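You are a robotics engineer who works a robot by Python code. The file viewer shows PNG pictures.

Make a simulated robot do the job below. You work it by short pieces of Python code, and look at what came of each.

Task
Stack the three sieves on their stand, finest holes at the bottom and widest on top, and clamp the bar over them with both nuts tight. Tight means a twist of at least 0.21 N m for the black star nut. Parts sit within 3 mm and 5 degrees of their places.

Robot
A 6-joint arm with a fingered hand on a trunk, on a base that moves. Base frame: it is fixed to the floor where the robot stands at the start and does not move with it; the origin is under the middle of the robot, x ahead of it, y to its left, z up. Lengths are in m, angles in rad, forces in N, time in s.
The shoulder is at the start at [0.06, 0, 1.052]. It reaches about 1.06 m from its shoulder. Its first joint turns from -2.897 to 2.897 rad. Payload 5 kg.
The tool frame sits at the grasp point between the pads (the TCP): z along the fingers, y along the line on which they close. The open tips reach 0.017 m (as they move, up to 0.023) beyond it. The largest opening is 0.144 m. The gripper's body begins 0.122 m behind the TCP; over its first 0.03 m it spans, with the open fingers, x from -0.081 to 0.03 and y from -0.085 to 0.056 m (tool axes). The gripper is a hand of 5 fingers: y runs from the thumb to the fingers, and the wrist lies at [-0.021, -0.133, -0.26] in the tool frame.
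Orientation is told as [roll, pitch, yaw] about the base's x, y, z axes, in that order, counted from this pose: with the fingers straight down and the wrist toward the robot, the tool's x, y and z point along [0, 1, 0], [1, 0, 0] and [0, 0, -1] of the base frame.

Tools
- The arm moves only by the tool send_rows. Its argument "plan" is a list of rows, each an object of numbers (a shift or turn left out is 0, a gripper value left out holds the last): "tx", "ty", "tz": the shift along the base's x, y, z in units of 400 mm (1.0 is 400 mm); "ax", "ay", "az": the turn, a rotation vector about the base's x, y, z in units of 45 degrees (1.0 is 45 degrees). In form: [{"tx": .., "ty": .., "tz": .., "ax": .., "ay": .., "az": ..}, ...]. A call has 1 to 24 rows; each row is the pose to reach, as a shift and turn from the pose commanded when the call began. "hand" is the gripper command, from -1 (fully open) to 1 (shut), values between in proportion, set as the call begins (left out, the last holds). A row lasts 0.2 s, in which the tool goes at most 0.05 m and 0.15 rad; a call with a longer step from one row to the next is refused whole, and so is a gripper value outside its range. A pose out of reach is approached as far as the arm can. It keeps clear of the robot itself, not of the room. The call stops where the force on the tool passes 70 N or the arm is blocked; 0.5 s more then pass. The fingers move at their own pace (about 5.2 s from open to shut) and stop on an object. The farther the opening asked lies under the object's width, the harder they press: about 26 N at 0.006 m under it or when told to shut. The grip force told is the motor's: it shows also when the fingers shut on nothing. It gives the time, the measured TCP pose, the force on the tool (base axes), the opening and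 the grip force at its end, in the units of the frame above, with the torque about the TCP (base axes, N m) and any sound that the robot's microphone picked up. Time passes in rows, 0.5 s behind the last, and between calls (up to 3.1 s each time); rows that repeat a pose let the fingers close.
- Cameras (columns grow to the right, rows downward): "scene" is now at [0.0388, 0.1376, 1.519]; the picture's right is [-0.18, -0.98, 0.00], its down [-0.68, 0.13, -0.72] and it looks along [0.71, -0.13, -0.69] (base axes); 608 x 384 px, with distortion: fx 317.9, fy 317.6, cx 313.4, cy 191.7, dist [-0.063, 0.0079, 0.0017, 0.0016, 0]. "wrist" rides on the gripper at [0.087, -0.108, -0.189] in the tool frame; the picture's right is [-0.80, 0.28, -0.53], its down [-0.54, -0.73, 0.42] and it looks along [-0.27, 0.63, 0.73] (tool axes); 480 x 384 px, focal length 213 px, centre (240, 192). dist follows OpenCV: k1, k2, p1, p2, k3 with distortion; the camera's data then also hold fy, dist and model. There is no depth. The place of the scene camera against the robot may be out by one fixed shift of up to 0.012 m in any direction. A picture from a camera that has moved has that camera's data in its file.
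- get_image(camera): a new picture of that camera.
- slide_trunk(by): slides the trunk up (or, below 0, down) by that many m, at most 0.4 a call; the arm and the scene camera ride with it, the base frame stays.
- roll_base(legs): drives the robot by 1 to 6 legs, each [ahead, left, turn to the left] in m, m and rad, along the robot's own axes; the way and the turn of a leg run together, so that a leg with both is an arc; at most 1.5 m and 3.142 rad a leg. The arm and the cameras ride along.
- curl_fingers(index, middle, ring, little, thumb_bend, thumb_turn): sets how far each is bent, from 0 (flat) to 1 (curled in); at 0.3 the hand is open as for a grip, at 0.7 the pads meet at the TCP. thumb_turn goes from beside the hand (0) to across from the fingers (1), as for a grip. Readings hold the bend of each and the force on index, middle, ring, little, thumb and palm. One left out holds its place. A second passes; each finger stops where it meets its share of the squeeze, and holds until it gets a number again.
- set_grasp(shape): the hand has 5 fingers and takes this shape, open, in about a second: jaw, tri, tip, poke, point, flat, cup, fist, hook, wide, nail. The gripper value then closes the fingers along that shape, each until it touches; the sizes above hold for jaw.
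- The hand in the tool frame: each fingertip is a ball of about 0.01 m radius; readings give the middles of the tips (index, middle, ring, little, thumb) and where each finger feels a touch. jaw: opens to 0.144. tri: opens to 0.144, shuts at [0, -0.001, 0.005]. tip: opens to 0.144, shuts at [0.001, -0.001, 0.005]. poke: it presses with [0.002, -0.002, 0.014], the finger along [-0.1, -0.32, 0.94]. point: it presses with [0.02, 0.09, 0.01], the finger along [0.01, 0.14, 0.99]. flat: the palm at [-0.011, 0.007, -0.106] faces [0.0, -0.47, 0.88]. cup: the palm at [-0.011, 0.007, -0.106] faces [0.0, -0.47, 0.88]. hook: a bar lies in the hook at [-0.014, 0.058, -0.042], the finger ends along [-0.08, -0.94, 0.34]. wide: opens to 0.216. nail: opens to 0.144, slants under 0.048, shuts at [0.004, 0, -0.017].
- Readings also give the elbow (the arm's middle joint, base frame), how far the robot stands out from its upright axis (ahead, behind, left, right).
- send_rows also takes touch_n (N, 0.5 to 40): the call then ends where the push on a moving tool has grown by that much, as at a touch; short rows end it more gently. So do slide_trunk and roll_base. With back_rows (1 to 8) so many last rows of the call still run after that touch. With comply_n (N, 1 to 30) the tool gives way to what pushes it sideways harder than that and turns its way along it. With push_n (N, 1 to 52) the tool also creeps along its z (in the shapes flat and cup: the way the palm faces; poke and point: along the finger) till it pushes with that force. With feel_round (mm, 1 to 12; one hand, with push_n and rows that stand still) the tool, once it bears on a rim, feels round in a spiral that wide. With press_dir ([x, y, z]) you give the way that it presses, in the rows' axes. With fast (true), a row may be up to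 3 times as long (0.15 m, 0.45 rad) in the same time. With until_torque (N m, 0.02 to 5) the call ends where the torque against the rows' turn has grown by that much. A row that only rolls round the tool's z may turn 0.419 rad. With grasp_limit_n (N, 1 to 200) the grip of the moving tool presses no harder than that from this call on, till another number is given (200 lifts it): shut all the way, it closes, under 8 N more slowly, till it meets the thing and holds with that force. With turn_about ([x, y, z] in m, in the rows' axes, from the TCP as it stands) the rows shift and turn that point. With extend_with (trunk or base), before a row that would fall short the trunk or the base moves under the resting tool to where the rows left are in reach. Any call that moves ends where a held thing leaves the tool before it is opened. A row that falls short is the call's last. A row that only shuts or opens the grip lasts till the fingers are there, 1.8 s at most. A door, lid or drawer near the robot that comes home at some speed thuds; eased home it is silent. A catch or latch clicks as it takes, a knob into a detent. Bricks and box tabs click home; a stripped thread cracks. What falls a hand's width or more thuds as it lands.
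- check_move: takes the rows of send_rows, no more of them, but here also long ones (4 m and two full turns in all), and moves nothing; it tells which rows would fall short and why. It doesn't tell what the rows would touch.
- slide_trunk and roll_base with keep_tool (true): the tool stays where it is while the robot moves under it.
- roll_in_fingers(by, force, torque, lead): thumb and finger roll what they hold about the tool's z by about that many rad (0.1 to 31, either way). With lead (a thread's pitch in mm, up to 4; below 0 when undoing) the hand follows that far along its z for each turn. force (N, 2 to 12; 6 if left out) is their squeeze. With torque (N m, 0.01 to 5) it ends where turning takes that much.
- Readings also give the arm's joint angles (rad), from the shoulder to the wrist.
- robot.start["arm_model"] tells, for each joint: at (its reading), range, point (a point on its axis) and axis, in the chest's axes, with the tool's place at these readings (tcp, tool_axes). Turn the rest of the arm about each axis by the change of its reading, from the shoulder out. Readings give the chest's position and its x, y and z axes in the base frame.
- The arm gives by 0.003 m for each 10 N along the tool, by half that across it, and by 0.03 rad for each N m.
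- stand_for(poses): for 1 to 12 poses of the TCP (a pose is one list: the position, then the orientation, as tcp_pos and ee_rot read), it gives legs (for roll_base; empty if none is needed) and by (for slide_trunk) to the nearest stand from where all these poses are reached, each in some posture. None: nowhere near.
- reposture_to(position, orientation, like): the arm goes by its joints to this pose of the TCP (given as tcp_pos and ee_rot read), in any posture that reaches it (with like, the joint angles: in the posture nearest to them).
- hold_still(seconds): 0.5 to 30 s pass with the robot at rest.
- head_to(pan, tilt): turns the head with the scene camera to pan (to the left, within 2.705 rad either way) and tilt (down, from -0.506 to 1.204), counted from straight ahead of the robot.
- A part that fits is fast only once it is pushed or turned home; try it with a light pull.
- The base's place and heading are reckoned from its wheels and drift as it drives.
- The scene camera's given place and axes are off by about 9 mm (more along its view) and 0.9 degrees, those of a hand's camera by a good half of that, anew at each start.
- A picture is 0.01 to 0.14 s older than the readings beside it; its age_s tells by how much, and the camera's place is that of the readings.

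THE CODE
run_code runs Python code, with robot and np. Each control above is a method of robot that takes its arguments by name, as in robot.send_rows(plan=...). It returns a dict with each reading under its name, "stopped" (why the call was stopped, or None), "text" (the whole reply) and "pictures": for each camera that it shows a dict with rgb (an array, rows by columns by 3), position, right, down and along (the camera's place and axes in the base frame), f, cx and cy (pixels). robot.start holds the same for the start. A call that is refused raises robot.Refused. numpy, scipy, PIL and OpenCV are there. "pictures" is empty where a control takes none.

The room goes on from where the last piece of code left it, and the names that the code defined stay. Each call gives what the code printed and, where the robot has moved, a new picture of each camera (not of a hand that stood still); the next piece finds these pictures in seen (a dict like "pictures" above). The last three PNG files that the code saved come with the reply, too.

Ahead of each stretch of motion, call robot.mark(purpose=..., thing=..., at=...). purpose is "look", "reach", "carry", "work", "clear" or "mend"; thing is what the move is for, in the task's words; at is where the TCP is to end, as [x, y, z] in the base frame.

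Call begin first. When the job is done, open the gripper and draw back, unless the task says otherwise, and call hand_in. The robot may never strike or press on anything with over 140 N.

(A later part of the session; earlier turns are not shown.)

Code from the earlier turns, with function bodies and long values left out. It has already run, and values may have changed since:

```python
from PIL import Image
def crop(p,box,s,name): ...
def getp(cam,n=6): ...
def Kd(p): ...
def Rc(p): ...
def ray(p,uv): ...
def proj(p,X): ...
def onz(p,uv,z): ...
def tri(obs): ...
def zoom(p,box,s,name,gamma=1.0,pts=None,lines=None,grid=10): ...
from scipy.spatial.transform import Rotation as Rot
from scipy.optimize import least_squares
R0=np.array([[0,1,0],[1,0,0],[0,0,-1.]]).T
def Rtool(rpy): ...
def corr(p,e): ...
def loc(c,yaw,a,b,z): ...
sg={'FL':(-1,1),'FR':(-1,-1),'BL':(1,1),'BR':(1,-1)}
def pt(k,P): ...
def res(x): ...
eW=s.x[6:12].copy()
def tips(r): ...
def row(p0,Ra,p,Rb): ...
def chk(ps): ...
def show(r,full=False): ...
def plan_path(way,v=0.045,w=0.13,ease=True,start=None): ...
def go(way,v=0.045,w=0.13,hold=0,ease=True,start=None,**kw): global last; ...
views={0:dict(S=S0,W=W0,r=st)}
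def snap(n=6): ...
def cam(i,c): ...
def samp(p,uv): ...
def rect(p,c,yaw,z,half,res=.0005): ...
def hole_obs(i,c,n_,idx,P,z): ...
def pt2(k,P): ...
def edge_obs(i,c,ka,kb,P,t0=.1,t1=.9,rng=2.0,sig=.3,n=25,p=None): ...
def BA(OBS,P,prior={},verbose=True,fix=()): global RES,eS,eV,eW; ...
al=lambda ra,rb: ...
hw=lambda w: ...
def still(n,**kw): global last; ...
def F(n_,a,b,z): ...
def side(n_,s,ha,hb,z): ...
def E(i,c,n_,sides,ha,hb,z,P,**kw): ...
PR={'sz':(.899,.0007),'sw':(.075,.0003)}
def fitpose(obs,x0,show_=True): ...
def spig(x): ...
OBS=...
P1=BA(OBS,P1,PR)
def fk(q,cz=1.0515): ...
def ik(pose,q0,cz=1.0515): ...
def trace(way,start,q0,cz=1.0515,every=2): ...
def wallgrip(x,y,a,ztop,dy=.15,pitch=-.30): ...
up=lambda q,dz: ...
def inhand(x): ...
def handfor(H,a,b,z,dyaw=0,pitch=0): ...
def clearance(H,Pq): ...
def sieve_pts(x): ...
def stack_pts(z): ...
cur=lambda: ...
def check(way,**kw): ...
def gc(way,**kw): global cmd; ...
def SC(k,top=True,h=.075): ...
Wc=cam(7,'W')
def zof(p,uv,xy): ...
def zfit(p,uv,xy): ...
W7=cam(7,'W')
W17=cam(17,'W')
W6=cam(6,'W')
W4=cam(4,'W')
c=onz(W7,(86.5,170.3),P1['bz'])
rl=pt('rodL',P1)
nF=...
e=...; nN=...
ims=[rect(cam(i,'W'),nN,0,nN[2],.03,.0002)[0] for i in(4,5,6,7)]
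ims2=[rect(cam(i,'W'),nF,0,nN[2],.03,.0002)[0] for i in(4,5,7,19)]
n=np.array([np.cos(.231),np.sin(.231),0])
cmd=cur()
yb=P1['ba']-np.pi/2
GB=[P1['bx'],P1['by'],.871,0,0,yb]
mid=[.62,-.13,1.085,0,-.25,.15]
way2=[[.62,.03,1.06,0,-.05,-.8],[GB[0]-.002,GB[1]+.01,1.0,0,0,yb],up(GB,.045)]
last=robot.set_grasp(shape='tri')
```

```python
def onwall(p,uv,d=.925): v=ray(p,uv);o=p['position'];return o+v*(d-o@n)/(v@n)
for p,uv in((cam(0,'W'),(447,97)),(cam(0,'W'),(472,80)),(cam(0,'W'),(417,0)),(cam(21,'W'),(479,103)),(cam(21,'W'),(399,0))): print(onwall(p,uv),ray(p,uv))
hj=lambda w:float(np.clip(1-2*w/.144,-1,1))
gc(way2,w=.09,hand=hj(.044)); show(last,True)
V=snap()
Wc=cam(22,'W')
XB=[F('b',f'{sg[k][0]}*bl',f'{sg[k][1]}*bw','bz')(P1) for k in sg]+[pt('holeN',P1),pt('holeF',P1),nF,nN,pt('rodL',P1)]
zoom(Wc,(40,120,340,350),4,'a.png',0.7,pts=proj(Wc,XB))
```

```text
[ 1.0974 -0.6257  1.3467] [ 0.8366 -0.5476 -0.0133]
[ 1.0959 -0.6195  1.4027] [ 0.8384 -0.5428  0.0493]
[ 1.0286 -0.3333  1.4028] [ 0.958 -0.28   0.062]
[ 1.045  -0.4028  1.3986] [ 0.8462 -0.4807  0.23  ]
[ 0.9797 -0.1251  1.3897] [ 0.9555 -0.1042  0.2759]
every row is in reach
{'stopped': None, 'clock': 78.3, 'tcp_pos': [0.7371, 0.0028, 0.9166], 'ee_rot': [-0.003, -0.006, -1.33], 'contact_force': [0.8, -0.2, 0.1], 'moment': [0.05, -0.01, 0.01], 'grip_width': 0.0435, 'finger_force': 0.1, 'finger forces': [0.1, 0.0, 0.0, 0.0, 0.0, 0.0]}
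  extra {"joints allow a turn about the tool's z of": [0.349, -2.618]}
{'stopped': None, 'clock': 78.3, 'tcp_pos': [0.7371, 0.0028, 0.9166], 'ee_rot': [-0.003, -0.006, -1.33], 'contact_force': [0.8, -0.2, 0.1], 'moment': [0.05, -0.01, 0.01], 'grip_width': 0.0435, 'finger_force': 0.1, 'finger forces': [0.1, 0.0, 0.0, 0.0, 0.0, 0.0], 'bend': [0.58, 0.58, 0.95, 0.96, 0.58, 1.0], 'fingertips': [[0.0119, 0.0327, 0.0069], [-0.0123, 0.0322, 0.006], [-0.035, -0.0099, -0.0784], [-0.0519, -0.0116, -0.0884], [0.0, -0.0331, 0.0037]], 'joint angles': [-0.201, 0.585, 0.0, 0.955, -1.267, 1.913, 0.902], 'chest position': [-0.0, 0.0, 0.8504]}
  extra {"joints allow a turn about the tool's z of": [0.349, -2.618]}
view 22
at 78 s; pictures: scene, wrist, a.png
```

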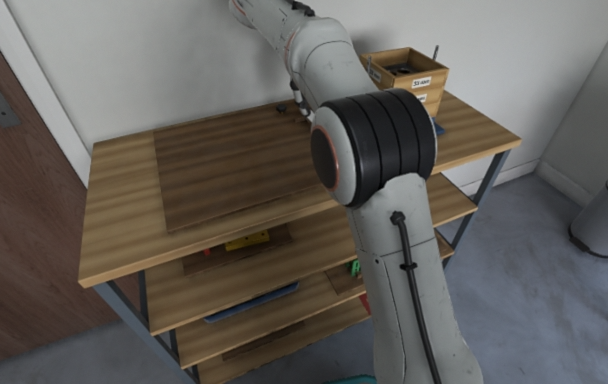

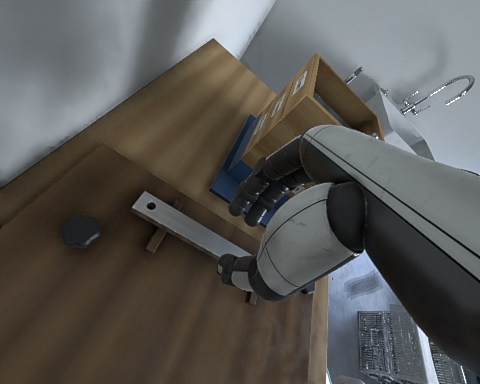

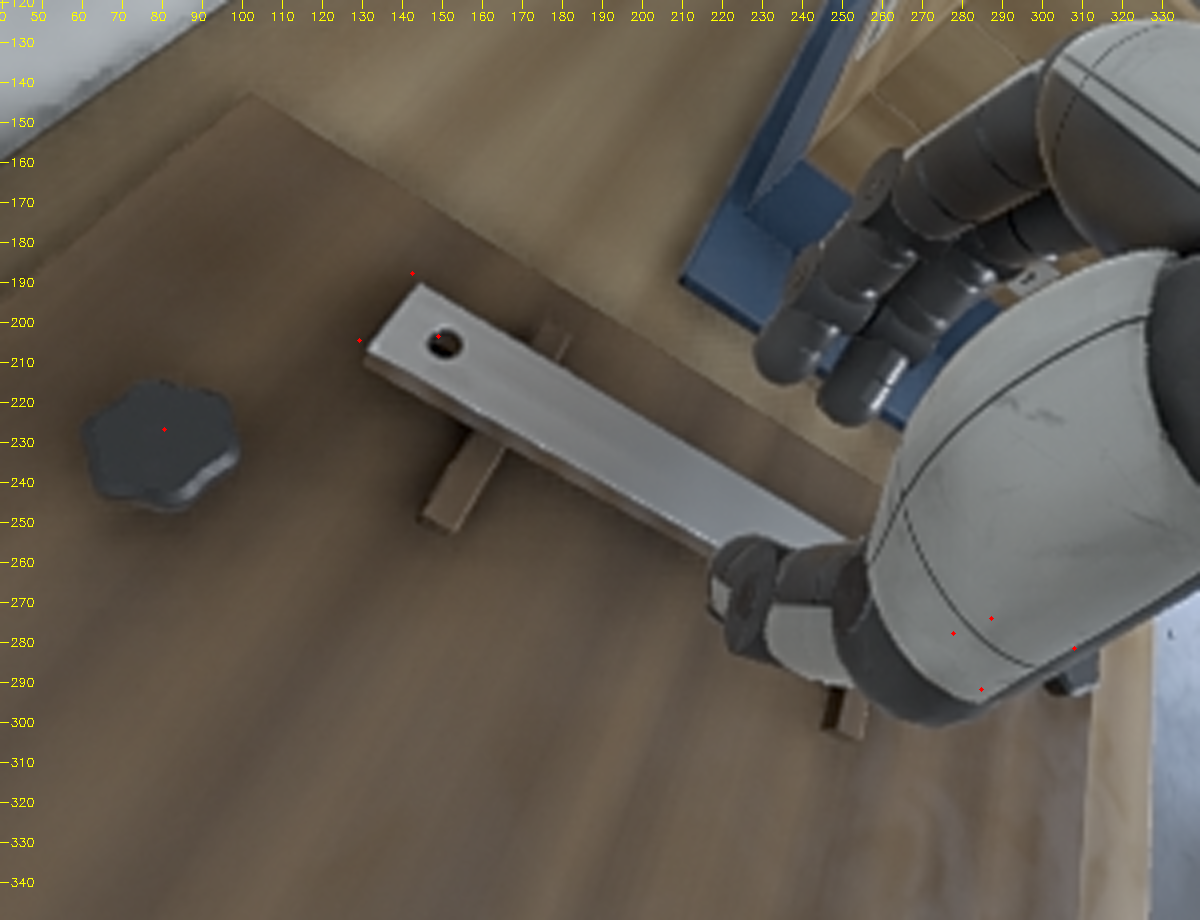

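```python
tt=np.array([-n[1],n[0],0])
for i in views:
    p=cam(i,'W'); bs=np.arange(-.9,.6,.05); Xw=np.array([n*.925+tt*b+[0,0,1.40] for b in bs]); uv=proj(p,Xw)
    m=(uv[:,0]>0)&(uv[:,0]<480)&(uv[:,1]>0)&(uv[:,1]<384)&((Xw-p['position'])@p['along']>0)
    if m.any(): print(i,round(Xw[m,1].min(),2),round(Xw[m,1].max(),2),end=' | ')
zoom(Wc,(50,170,230,260),7,'a.png',0.6)
zoom(Wc,(230,40,400,170),7,'b.png',0.6,pts=proj(Wc,stack_pts(1.023)+[pt('rodR',P1),pt('plBR',P1)]))
Image.fromarray(np.vstack([np.hstack([views[i]['W']['rgb'][:200] for i in ii]) for ii in((0,21),(19,17))])).save('c.png')
```

```text
0 -0.66 -0.37 | 19 -0.18 -0.18 | 20 -0.23 -0.18 | 21 -0.37 -0.18 |
at 78 s; pictures: a.png, b.png, c.png
```

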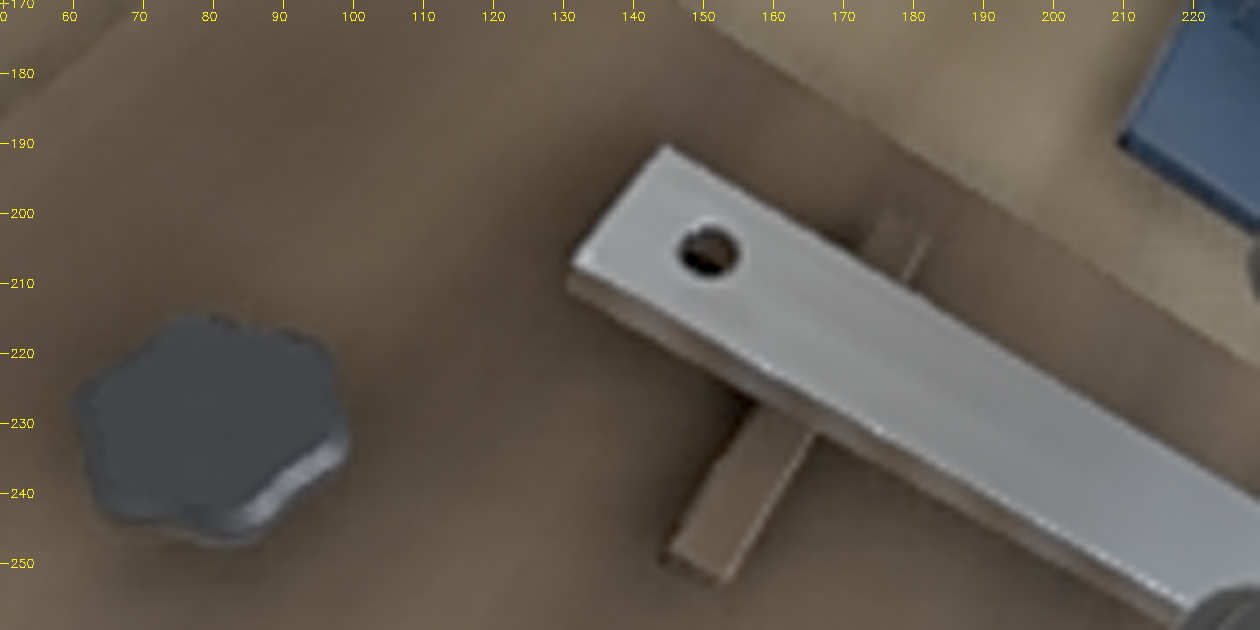

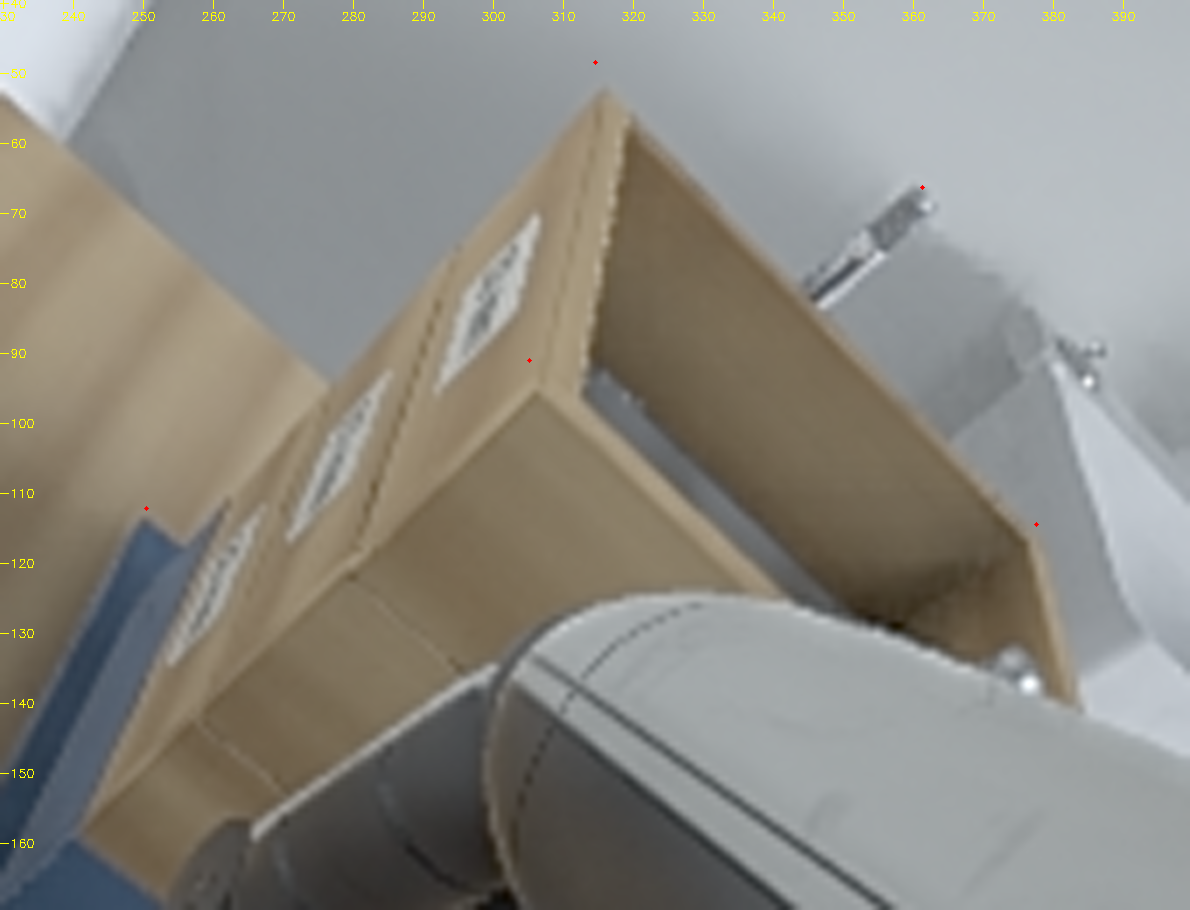

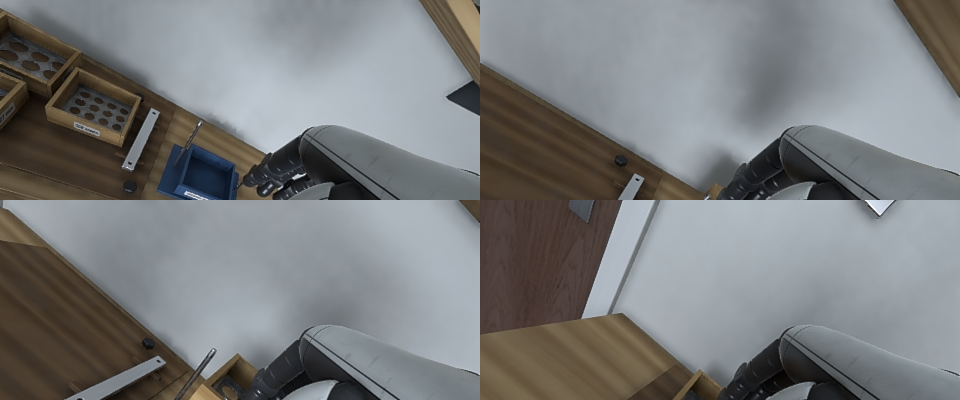

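```python
zoom(views[0]['W'],(400,0,480,120),8,'a.png',0.8)
for uv in((441,0),(479,57),(432,0)): print('shelf front',.925-onz(cam(0,'W'),uv,1.402)@n)
P1.update(nFx=nF[0],nFy=nF[1],nFa=0,nNx=nN[0],nNy=nN[1],nNa=0,nz=.870,top=1.023,tpx=P1['stx'],tpy=P1['sty'],tpa=P1['sta'])
fF=F('nF',0,0,'nz');fN=F('nN',0,0,'nz');TP=lambda k:F('tp',f'{sg[k][0]}*sw',f'{sg[k][1]}*sw','top');BC=lambda k:F('b',f'{sg[k][0]}*bl',f'{sg[k][1]}*bw','bz')
OBS+=[(22,'W','holeF',(150.7,205.2),.3),(22,'W',BC('BR'),(144.6,190),.4),(22,'W',BC('BL'),(131,207.2),.4),(22,'W',fF,(79.8,229.6),.5),(22,'W','plBL',(209.8,188.5),.6),(22,'W','plBR',(250,113.3),.5),(22,'W','rodR',(361.7,67.7),.6),
 (22,'W',TP('BL'),(306.3,95.2),.5),(22,'W',TP('BR'),(316,52),.5),(22,'W',TP('FR'),(377.5,116.3),.6),
 (20,'W',TP('FL'),(202.3,183.4),.5),(20,'W',TP('BL'),(238.5,151.5),.5),(20,'W',TP('FR'),(309.5,276),.5),(20,'W','rodL',(223.7,139.8),.6),(20,'W','holeF',(161.3,158.7),.4),(20,'W','stFL',(150,250),.6),(20,'W','stFR',(238.7,321.5),.6),
 (19,'W','rodL',(213.7,149.3),.6),(19,'W','holeF',(158.2,160.7),.4),(19,'W','stFL',(143.5,255),.6),(19,'W','stFR',(229,323.7),.6),
 (14,'W','rodL',(231.7,122),.6),(14,'W','holeF',(164.2,146.6),.4),(14,'W','stFL',(153.2,236.7),.6),(14,'W','stFR',(245.7,312.8),.6),
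 (6,'W','rodL',(257.3,38),.6),(6,'W','holeF',(177.2,73.2),.4),(6,'W',fF,(162.8,46.7),.5),(6,'W',BC('BL'),(176,65.2),.5),(6,'W',BC('BR'),(187.6,75),.5),(5,'W','rodL',(223,85.5),.6),
 (7,'W','holeN',(86.6,155.6),.3),(7,'W',fN,(61.3,203.5),.6),(4,'W',fN,(23.7,292.3),.6),(4,'W',fF,(110.8,137.3),.5),(4,'S',fF,(284.7,162.3),.5),(4,'S',fN,(347.8,215.2),.5),(0,'W',fN,(129.5,185.7),.5),
 (17,'W',fF,(333.7,288.3),.6),(17,'W','holeF',(359.3,324.7),.4),(17,'W','s3FL',(176.3,217.7),.5),(17,'W','s3BL',(219.3,168.7),.5),(17,'W','s3FR',(277.8,296),.5),(17,'W','s3FRb',(256,309),.5),(17,'W','s3FLb',(160.3,237.7),.5),
 (13,'S','rodL',(369,56.3),.5),(13,'S','rodR',(436.5,45.5),.5)]
PR.update(nFa=(0,.001),nNa=(0,.001))
P1=BA(OBS,P1,PR); print(eV[(22,'W')])
Image.fromarray((255*(rect(cam(22,'W'),fF(P1),0,P1['nz'],.03,.0001)[0]/255)**.5).astype(np.uint8)).save('b.png')
```

```text
shelf front 0.24045918225448004
shelf front 0.25603697685535043
shelf front 0.1785278101679656
eS [-0.0068  0.0054  0.011   0.0032  0.0033  0.0023] 
eW [0.0005 0.0036 0.0004 0.002  0.0037 0.0006] [0.0008 0.0008 0.0008 0.0014 0.0011 0.0012] 0.5929649151362747
stx 0.7381±0.0007 | sty -0.1992±0.0007 | sta 0.2319±0.0024 | stw 0.0747±0.0002 | stz 0.8965±0.0010 | plx 0.0838±0.0003 | ply 0.1145±0.0004 | plz 0.8518±0.0011 | rod 0.0950±0.0002 | rodz 1.0457±0.0009 | s1x 0.7276±0.0007 | s1y 0.1144±0.0008 | s1a 0.3034±0.0022 | s2x 0.5661±0.0008 | s2y 0.2713±0.0009 | s2a 0.2950±0.0027 | s3x 0.7385±0.0008 | s3y 0.2876±0.0009 | s3a 0.2741±0.0025 | sw 0.0748±0.0001 | sz 0.8984±0.0008 | szb 0.8575±0.0010 | bx 0.7354±0.0006 | by 0.0012±0.0008 | ba 0.2427±0.0024 | bz 0.8715±0.0009 | hp 0.1220±0.0003 | hz 0.8520±0.0009 | s4x 0.7249±0.0008 | s4y -0.2199±0.0008 | s4a 0.3082±0.0049 | s4z 0.9438±0.0015 | swi 0.0671±0.0002 | stwi 0.0671±0.0004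 | bl 0.1101±0.0003 | bw 0.0124±0.0001 | nFx 0.8517±0.0008 | nFy 0.0848±0.0009 | nFa 0.0000±0.0010 | nNx 0.5921±0.0007 | nNy -0.0547±0.0009 | nNa 0.0000±0.0010 | nz 0.8686±0.0012 | top 1.0218±0.0010 | tpx 0.7366±0.0008 | tpy -0.1989±0.0009 | tpa 0.2311±0.0047
[ 0.0003 -0.0008 -0.0003  0.0004  0.0004 -0.0001]
at 78 s; pictures: a.png, b.png
```

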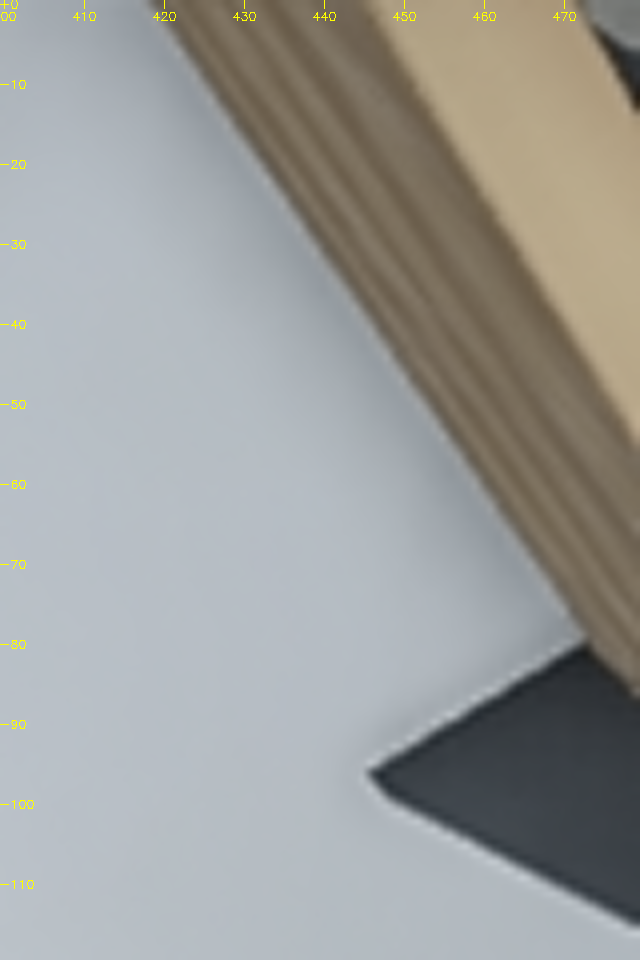

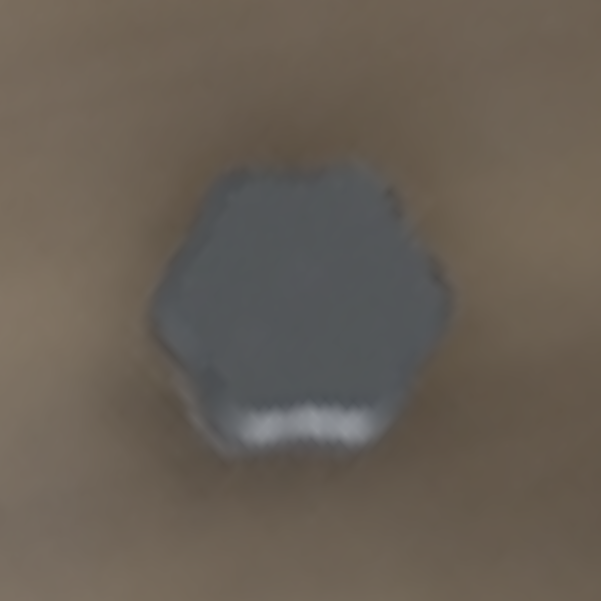

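```python
yb=P1['ba']-np.pi/2
GB=[P1['bx'],P1['by']-.0005,.8705,0,-.05,yb]
gc([up(GB,.02),GB],v=.018,hand=hj(.040))
still(4,hand=1,grasp_limit_n=18)
V=snap()
Wc=cam(23,'W')
XB=[BC(k)(P1) for k in sg]+[pt('holeN',P1),pt('holeF',P1),fF(P1),fN(P1)]
zoom(Wc,(130,150,340,320),5,'a.png',0.7,pts=proj(Wc,XB))
```

```text
every row is in reach
{'stopped': None, 'clock': 79.6, 'tcp_pos': [0.7373, 0.0002, 0.8698], 'ee_rot': [0.003, -0.051, -1.33], 'contact_force': [-1.0, -0.1, 0.4], 'moment': [-0.01, 0.02, 0.01], 'grip_width': 0.0376, 'finger_force': 0.1, 'finger forces': [0.0, 0.0, 0.0, 0.1, 0.0, 0.0]}
  extra {"joints allow a turn about the tool's z of": [0.524, -2.967]}
{'stopped': None, 'clock': 81.7, 'tcp_pos': [0.7362, 0.0011, 0.8703], 'ee_rot': [0.003, -0.052, -1.332], 'contact_force': [0.2, -0.7, 0.0], 'moment': [0.02, -0.06, -0.05], 'grip_width': 0.016, 'finger_force': 17.9, 'finger forces': [10.4, 7.0, 0.0, 0.2, 17.1, 0.1], 'bend': [0.66, 0.67, 1.0, 1.0, 0.63, 1.0], 'fingertips': [[0.0131, 0.0149, 0.0059], [-0.0129, 0.0161, 0.0054], [-0.0342, -0.0095, -0.0896], [-0.0521, -0.0095, -0.0979], [-0.0001, -0.0239, 0.0041]], 'joint angles': [-0.218, 0.562, 0.0, 1.117, -1.25, 1.77, 1.08], 'chest position': [-0.0001, 0.0, 0.8504]}
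  extra {'mean force': [-0.04, -0.42, 0.35], 'touch': [[0.0133, 0.0082, 0.0054], [-0.013, 0.0096, 0.0054], None, None, [0.0002, -0.0158, 0.0056]], "joints allow a turn about the tool's z of": [0.524, -2.967]}
view 23
at 82 s; pictures: scene, wrist, a.png
```

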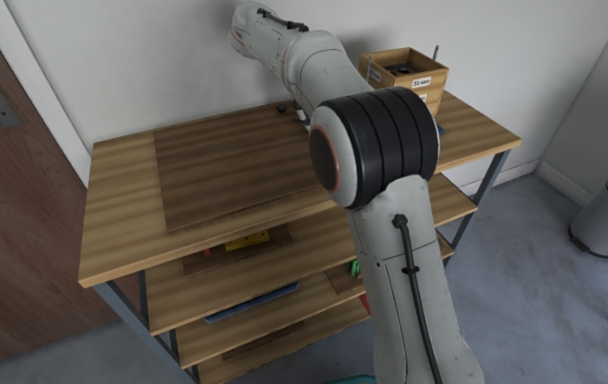

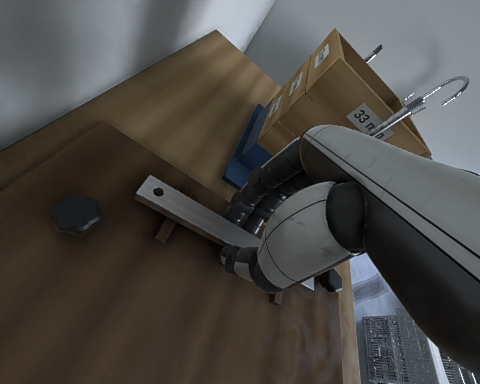

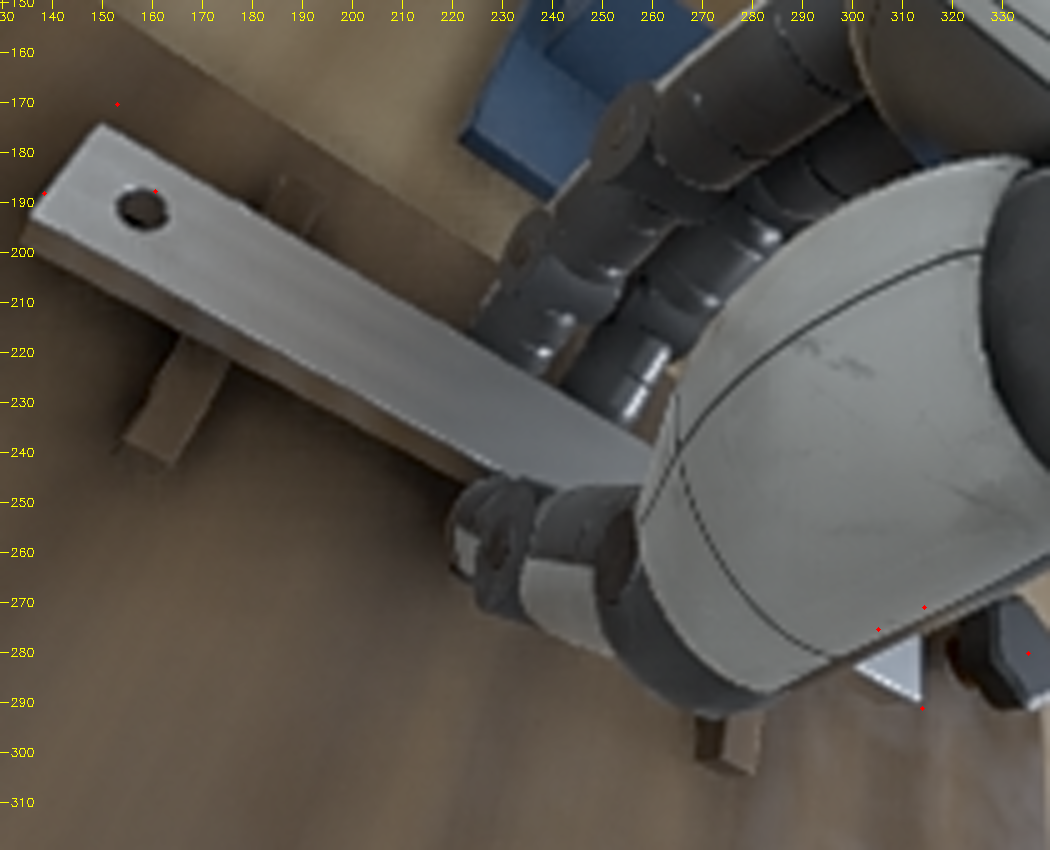

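```python
robot.mark(purpose='carry',thing='bar',at=[P1['stx'],P1['sty'],1.032])
last=robot.slide_trunk(by=.165); show(last,True); cmd=up(cmd,.165)
V=snap()
Wc=cam(24,'W')
zoom(Wc,(125,150,335,320),5,'a.png',0.7)
zoom(Wc,(128,165,188,215),16,'b.png',0.7,grid=5)
zoom(Wc,(280,260,330,305),16,'c.png',0.7,grid=5)
```

```text
{'stopped': None, 'clock': 84.3, 'tcp_pos': [0.7375, 0.0003, 1.0329], 'ee_rot': [0.003, -0.051, -1.331], 'contact_force': [-0.1, 0.9, -1.7], 'moment': [0.04, -0.03, 0.01], 'grip_width': 0.0159, 'finger_force': 17.9, 'finger forces': [10.7, 7.1, 0.0, 0.0, 17.7, 0.1], 'bend': [0.67, 0.66, 1.0, 1.0, 0.63, 1.0], 'fingertips': [[0.0131, 0.0149, 0.0059], [-0.0132, 0.0165, 0.0063], [-0.0364, -0.0076, -0.0916], [-0.0533, -0.0077, -0.0999], [-0.0001, -0.0239, 0.0041]], 'joint angles': [-0.218, 0.564, 0.0, 1.121, -1.248, 1.768, 1.08], 'chest position': [0.0015, 0.0007, 1.0166]}
  extra {'touch': [[0.0123, 0.0079, 0.0063], [-0.0128, 0.009, 0.005], None, None, [0.0, -0.0159, 0.0047]]}
view 24
at 84 s; pictures: scene, wrist, a.png, b.png, c.png
```

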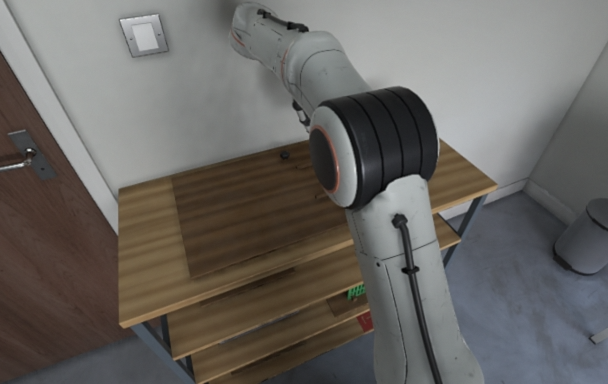

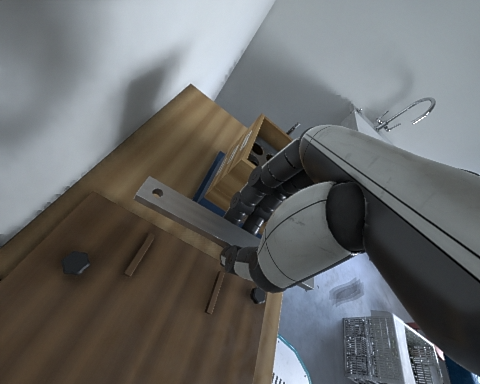

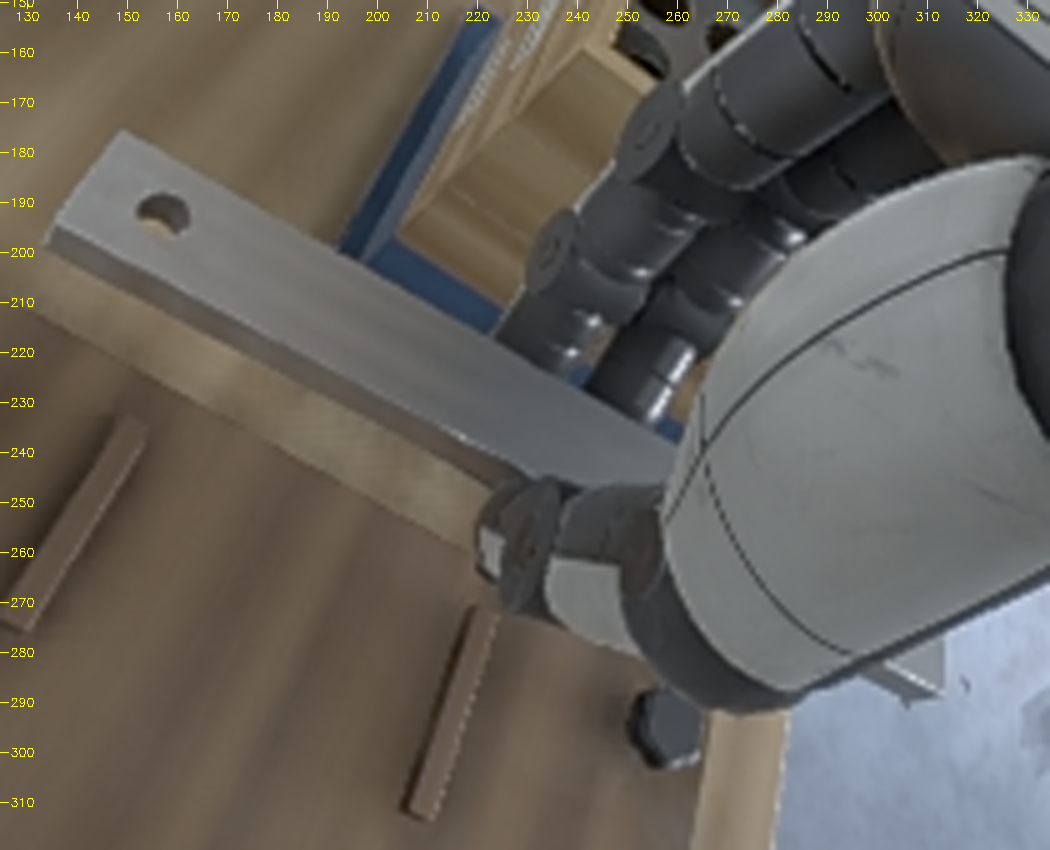

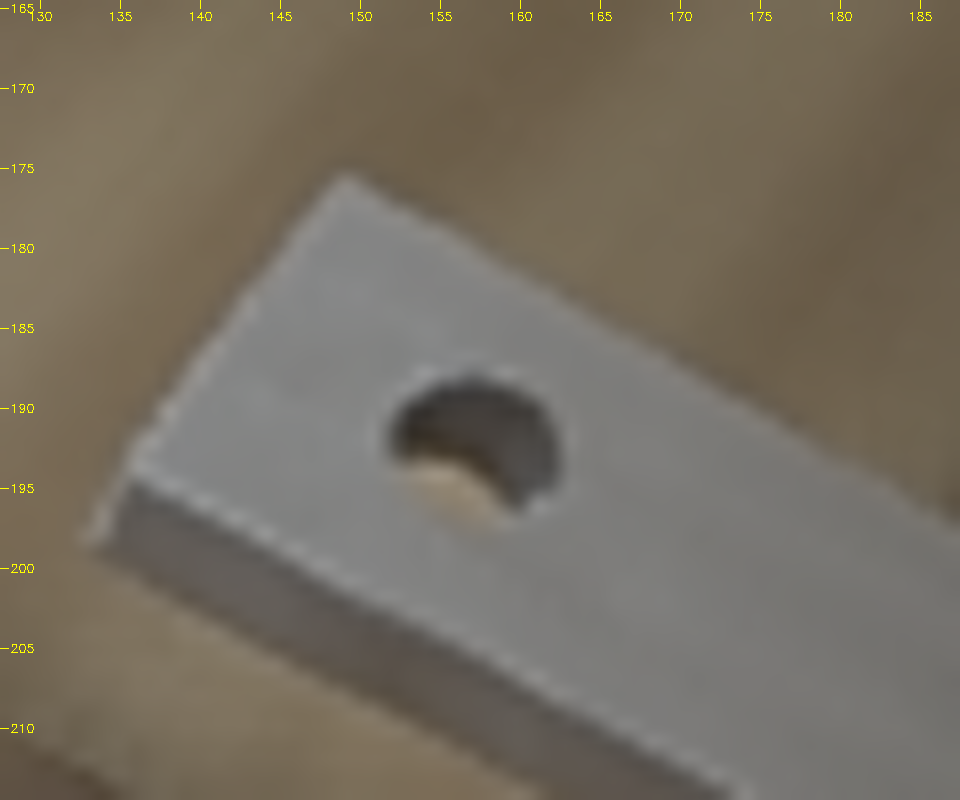

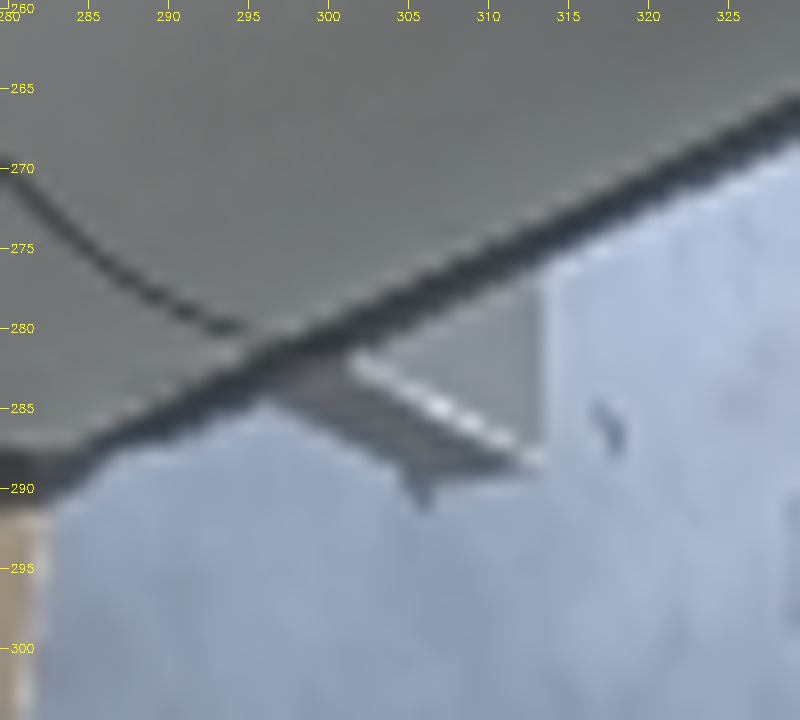

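```python
def barfit(i,wobs,sobs=(),Wc=None,Sc=None):
    r=views[i]['r'];Rt=Rtool(r['ee_rot']);pT=np.array(r['tcp_pos'])
    Wc=corr(views[i]['W'],eW) if Wc is None else Wc; Sc=cam(i,'S') if Sc is None else Sc
    def res(x):
        R=Rot.from_rotvec(x[3:]).as_matrix()
        o=[(proj(p,pT+Rt@(x[:3]+R@np.array(L)))[0]-uv)/s_ for p,ob in((Wc,wobs),(Sc,sobs)) for L,uv,s_ in ob]
        return np.concatenate(o+[[(x[1]+.0037)/.0007,(x[2]+.0007)/.001,(x[3]+.05)/.04]])
    s=least_squares(res,np.array([0,-.004,-.001,-.05,0,0]),x_scale=.001); print(s.x,np.sqrt(np.diag(np.linalg.inv(s.jac.T@s.jac))),np.round(s.fun,1)); return s.x
bl,bw,bt=.110,.0125,.0105
wob=[((.095,0,0),(157.1,192.8),.3),((bl,bw,0),(148.9,175.1),.35),((bl,-bw,0),(135,193.8),.35),((bl,-bw,bt),(132.6,198.7),.6),((-bl,-bw,0),(313.5,288.7),.35),((-bl,-bw,bt),(305.8,289.8),.8)]
xb=barfit(24,wob)
def barhand(xb,ztop,c=None,yaw=None):
    Rb=Rtool([0,0,P1['sta'] if yaw is None else yaw]); Rt=Rb@Rot.from_rotvec(xb[3:]).as_matrix().T
    c=(P1['stx'],P1['sty']) if c is None else c
    return [*(np.array([c[0],c[1],ztop])-Rt@xb[:3]),*Rot.from_matrix(Rt@R0.T).as_euler('xyz')]
HB=barhand(xb,1.0457+bt+.010); print(np.array(HB))
way=[[.69,.0,1.06,0,-.05,-.65],[.70,-.08,1.095,0,-.05,.05],up(HB,.03),HB]
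Pq=plan_path(way,start=cmd,w=.115,v=.035)[1]
for q in Pq:
    R=Rtool(q[3:]);w_=q[:3]+R@[-.021,-.133,-.26];e_=q[:3]+R@[-.11,0,.01]-[P1['stx'],P1['sty'],0]
    print(np.round(q,3),'wrist',round(.925-w_@n,3),round(w_[2],3),'end',np.round([e_@n,e_@tt,e_[2]],3))
check(way,w=.115,v=.035)
```

```text
[-0.0016 -0.0027 -0.0008  0.0237 -0.0151 -0.0392] [0.0002 0.0004 0.0007 0.0263 0.0089 0.0049] [ 0.4 -1.1  0.5 -0.7 -1.   1.4  0.   1.1 -0.5  0.5  1.   0.2  1.5 -0.1  1.8]
[ 0.7404 -0.1971  1.0655  0.0156 -0.0234  0.1925]
[ 0.732  0.001  1.038  0.    -0.05  -1.272] wrist 0.243 1.291 end [-0.07   0.188  1.028]
[ 0.725 -0.     1.042  0.    -0.05  -1.159] wrist 0.267 1.295 end [-0.076  0.177  1.032]
[ 0.718 -0.002  1.046  0.    -0.05  -1.046] wrist 0.289 1.299 end [-0.08   0.165  1.036]
[ 0.712 -0.004  1.05   0.    -0.05  -0.933] wrist 0.31 1.303 end [-0.082  0.152  1.04 ]
[ 0.706 -0.007  1.055  0.    -0.05  -0.82 ] wrist 0.33 1.308 end [-0.082  0.14   1.045]
[ 0.702 -0.011  1.059  0.    -0.05  -0.707] wrist 0.348 1.312 end [-0.081  0.126  1.049]
[ 0.698 -0.016  1.064  0.    -0.05  -0.594] wrist 0.364 1.317 end [-0.078  0.112  1.054]
[ 0.695 -0.023  1.069  0.    -0.05  -0.481] wrist 0.378 1.322 end [-0.073  0.097  1.059]
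[ 0.695 -0.033  1.074  0.    -0.05  -0.368] wrist 0.389 1.327 end [-0.066  0.081  1.064]
[ 0.696 -0.045  1.08   0.    -0.05  -0.255] wrist 0.397 1.333 end [-0.057  0.062  1.07 ]
[ 0.698 -0.061  1.085  0.    -0.049 -0.142] wrist 0.402 1.338 end [-0.047  0.041  1.075]
[ 0.703 -0.082  1.09   0.002 -0.047 -0.029] wrist 0.405 1.344 end [-0.035  0.015  1.08 ]
[ 0.712 -0.113  1.094  0.005 -0.042  0.075] wrist 0.403 1.348 end [-0.022 -0.019  1.084]
[ 0.723 -0.146  1.095  0.009 -0.035  0.13 ] wrist 0.399 1.35 end [-0.013 -0.054  1.084]
[ 0.734 -0.178  1.09   0.013 -0.028  0.169] wrist 0.393 1.346 end [-0.006 -0.088  1.079]
[ 0.74  -0.195  1.076  0.015 -0.024  0.19 ] wrist 0.39 1.332 end [-0.002 -0.106  1.064]
[ 0.74  -0.197  1.066  0.016 -0.023  0.193] wrist 0.389 1.322 end [-0.001 -0.108  1.054]
every row is in reach
at 84 s; pictures: scene, wrist
```

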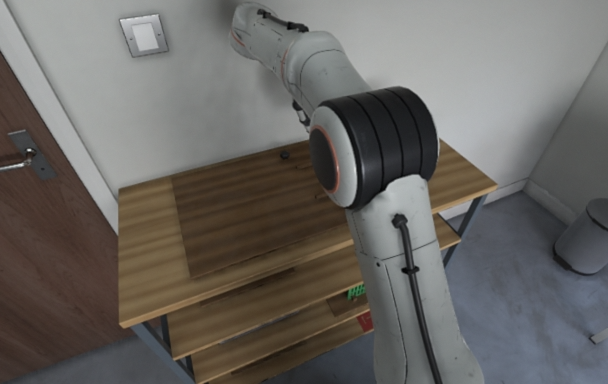

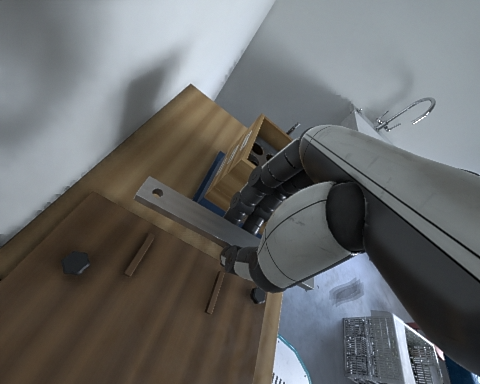

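```python
def barfit(i,wobs,sobs=(),Wc=None,Sc=None):
    r=views[i]['r'];Rt=Rtool(r['ee_rot']);pT=np.array(r['tcp_pos'])
    Wc=corr(views[i]['W'],eW) if Wc is None else Wc; Sc=cam(i,'S') if Sc is None else Sc
    def res(x):
        R=Rot.from_rotvec(x[3:]).as_matrix()
        o=[(proj(p,pT+Rt@(x[:3]+R@np.array(L)))[0]-uv)/s_ for p,ob in((Wc,wobs),(Sc,sobs)) for L,uv,s_ in ob]
        return np.concatenate(o+[[(x[1]+.0037)/.0007,(x[2]+.0007)/.001,(x[3]-.05)/.04]])
    s=least_squares(res,np.array([0,-.004,-.001,.05,0,0]),x_scale=.001); print(s.x,np.sqrt(np.diag(np.linalg.inv(s.jac.T@s.jac))),np.round(s.fun,1)); return s.x
xb=barfit(24,wob)
HB=barhand(xb,1.0457+bt+.010); print(np.array(HB))
gc([[.69,.0,1.06,0,-.05,-.65],[.70,-.08,1.095,0,-.05,.05],up(HB,.03),HB],w=.115,v=.035)
V=snap(8)
Wc=cam(25,'W');Sc=cam(25,'S')
XS=[TP(k)(P1) for k in sg]+[pt(k,P1) for k in('rodL','rodR','plFL','plBL','stFL','rodLb')]
zoom(Wc,(60,110,335,384),4,'a.png',0.7,pts=proj(Wc,XS))
zoom(Wc,(118,165,188,225),16,'b.png',0.7,grid=5,pts=proj(Wc,XS))
zoom(Sc,(335,85,450,175),10,'c.png',0.7,pts=proj(Sc,XS))
```

```text
[-0.0017 -0.0028 -0.0009  0.069  -0.0086 -0.0419] [0.0002 0.0004 0.0007 0.0255 0.0086 0.005 ] [ 0.7 -1.1  0.1 -0.1 -0.7  0.6 -0.4  1.3 -0.5  0.2  0.9  0.5  1.2 -0.2  0.5]
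[ 0.7406 -0.197   1.0655  0.0101 -0.0688  0.1897]
every row is in reach
{'stopped': None, 'clock': 88.6, 'tcp_pos': [0.7436, -0.1972, 1.0668], 'ee_rot': [0.014, -0.071, 0.189], 'contact_force': [0.2, 0.4, -1.4], 'moment': [0.03, 0.03, 0.02], 'grip_width': 0.0154, 'finger_force': 18.0, 'finger forces': [11.3, 6.1, 0.0, 0.0, 17.4, 0.0]}
  extra {'touch': [[0.0116, 0.0075, 0.0068], [-0.012, 0.0089, 0.0057], None, None, [0.001, -0.016, 0.0046]], "joints allow a turn about the tool's z of": [2.094, -0.873]}
view 25
at 89 s; pictures: scene, wrist, a.png, b.png, c.png
```

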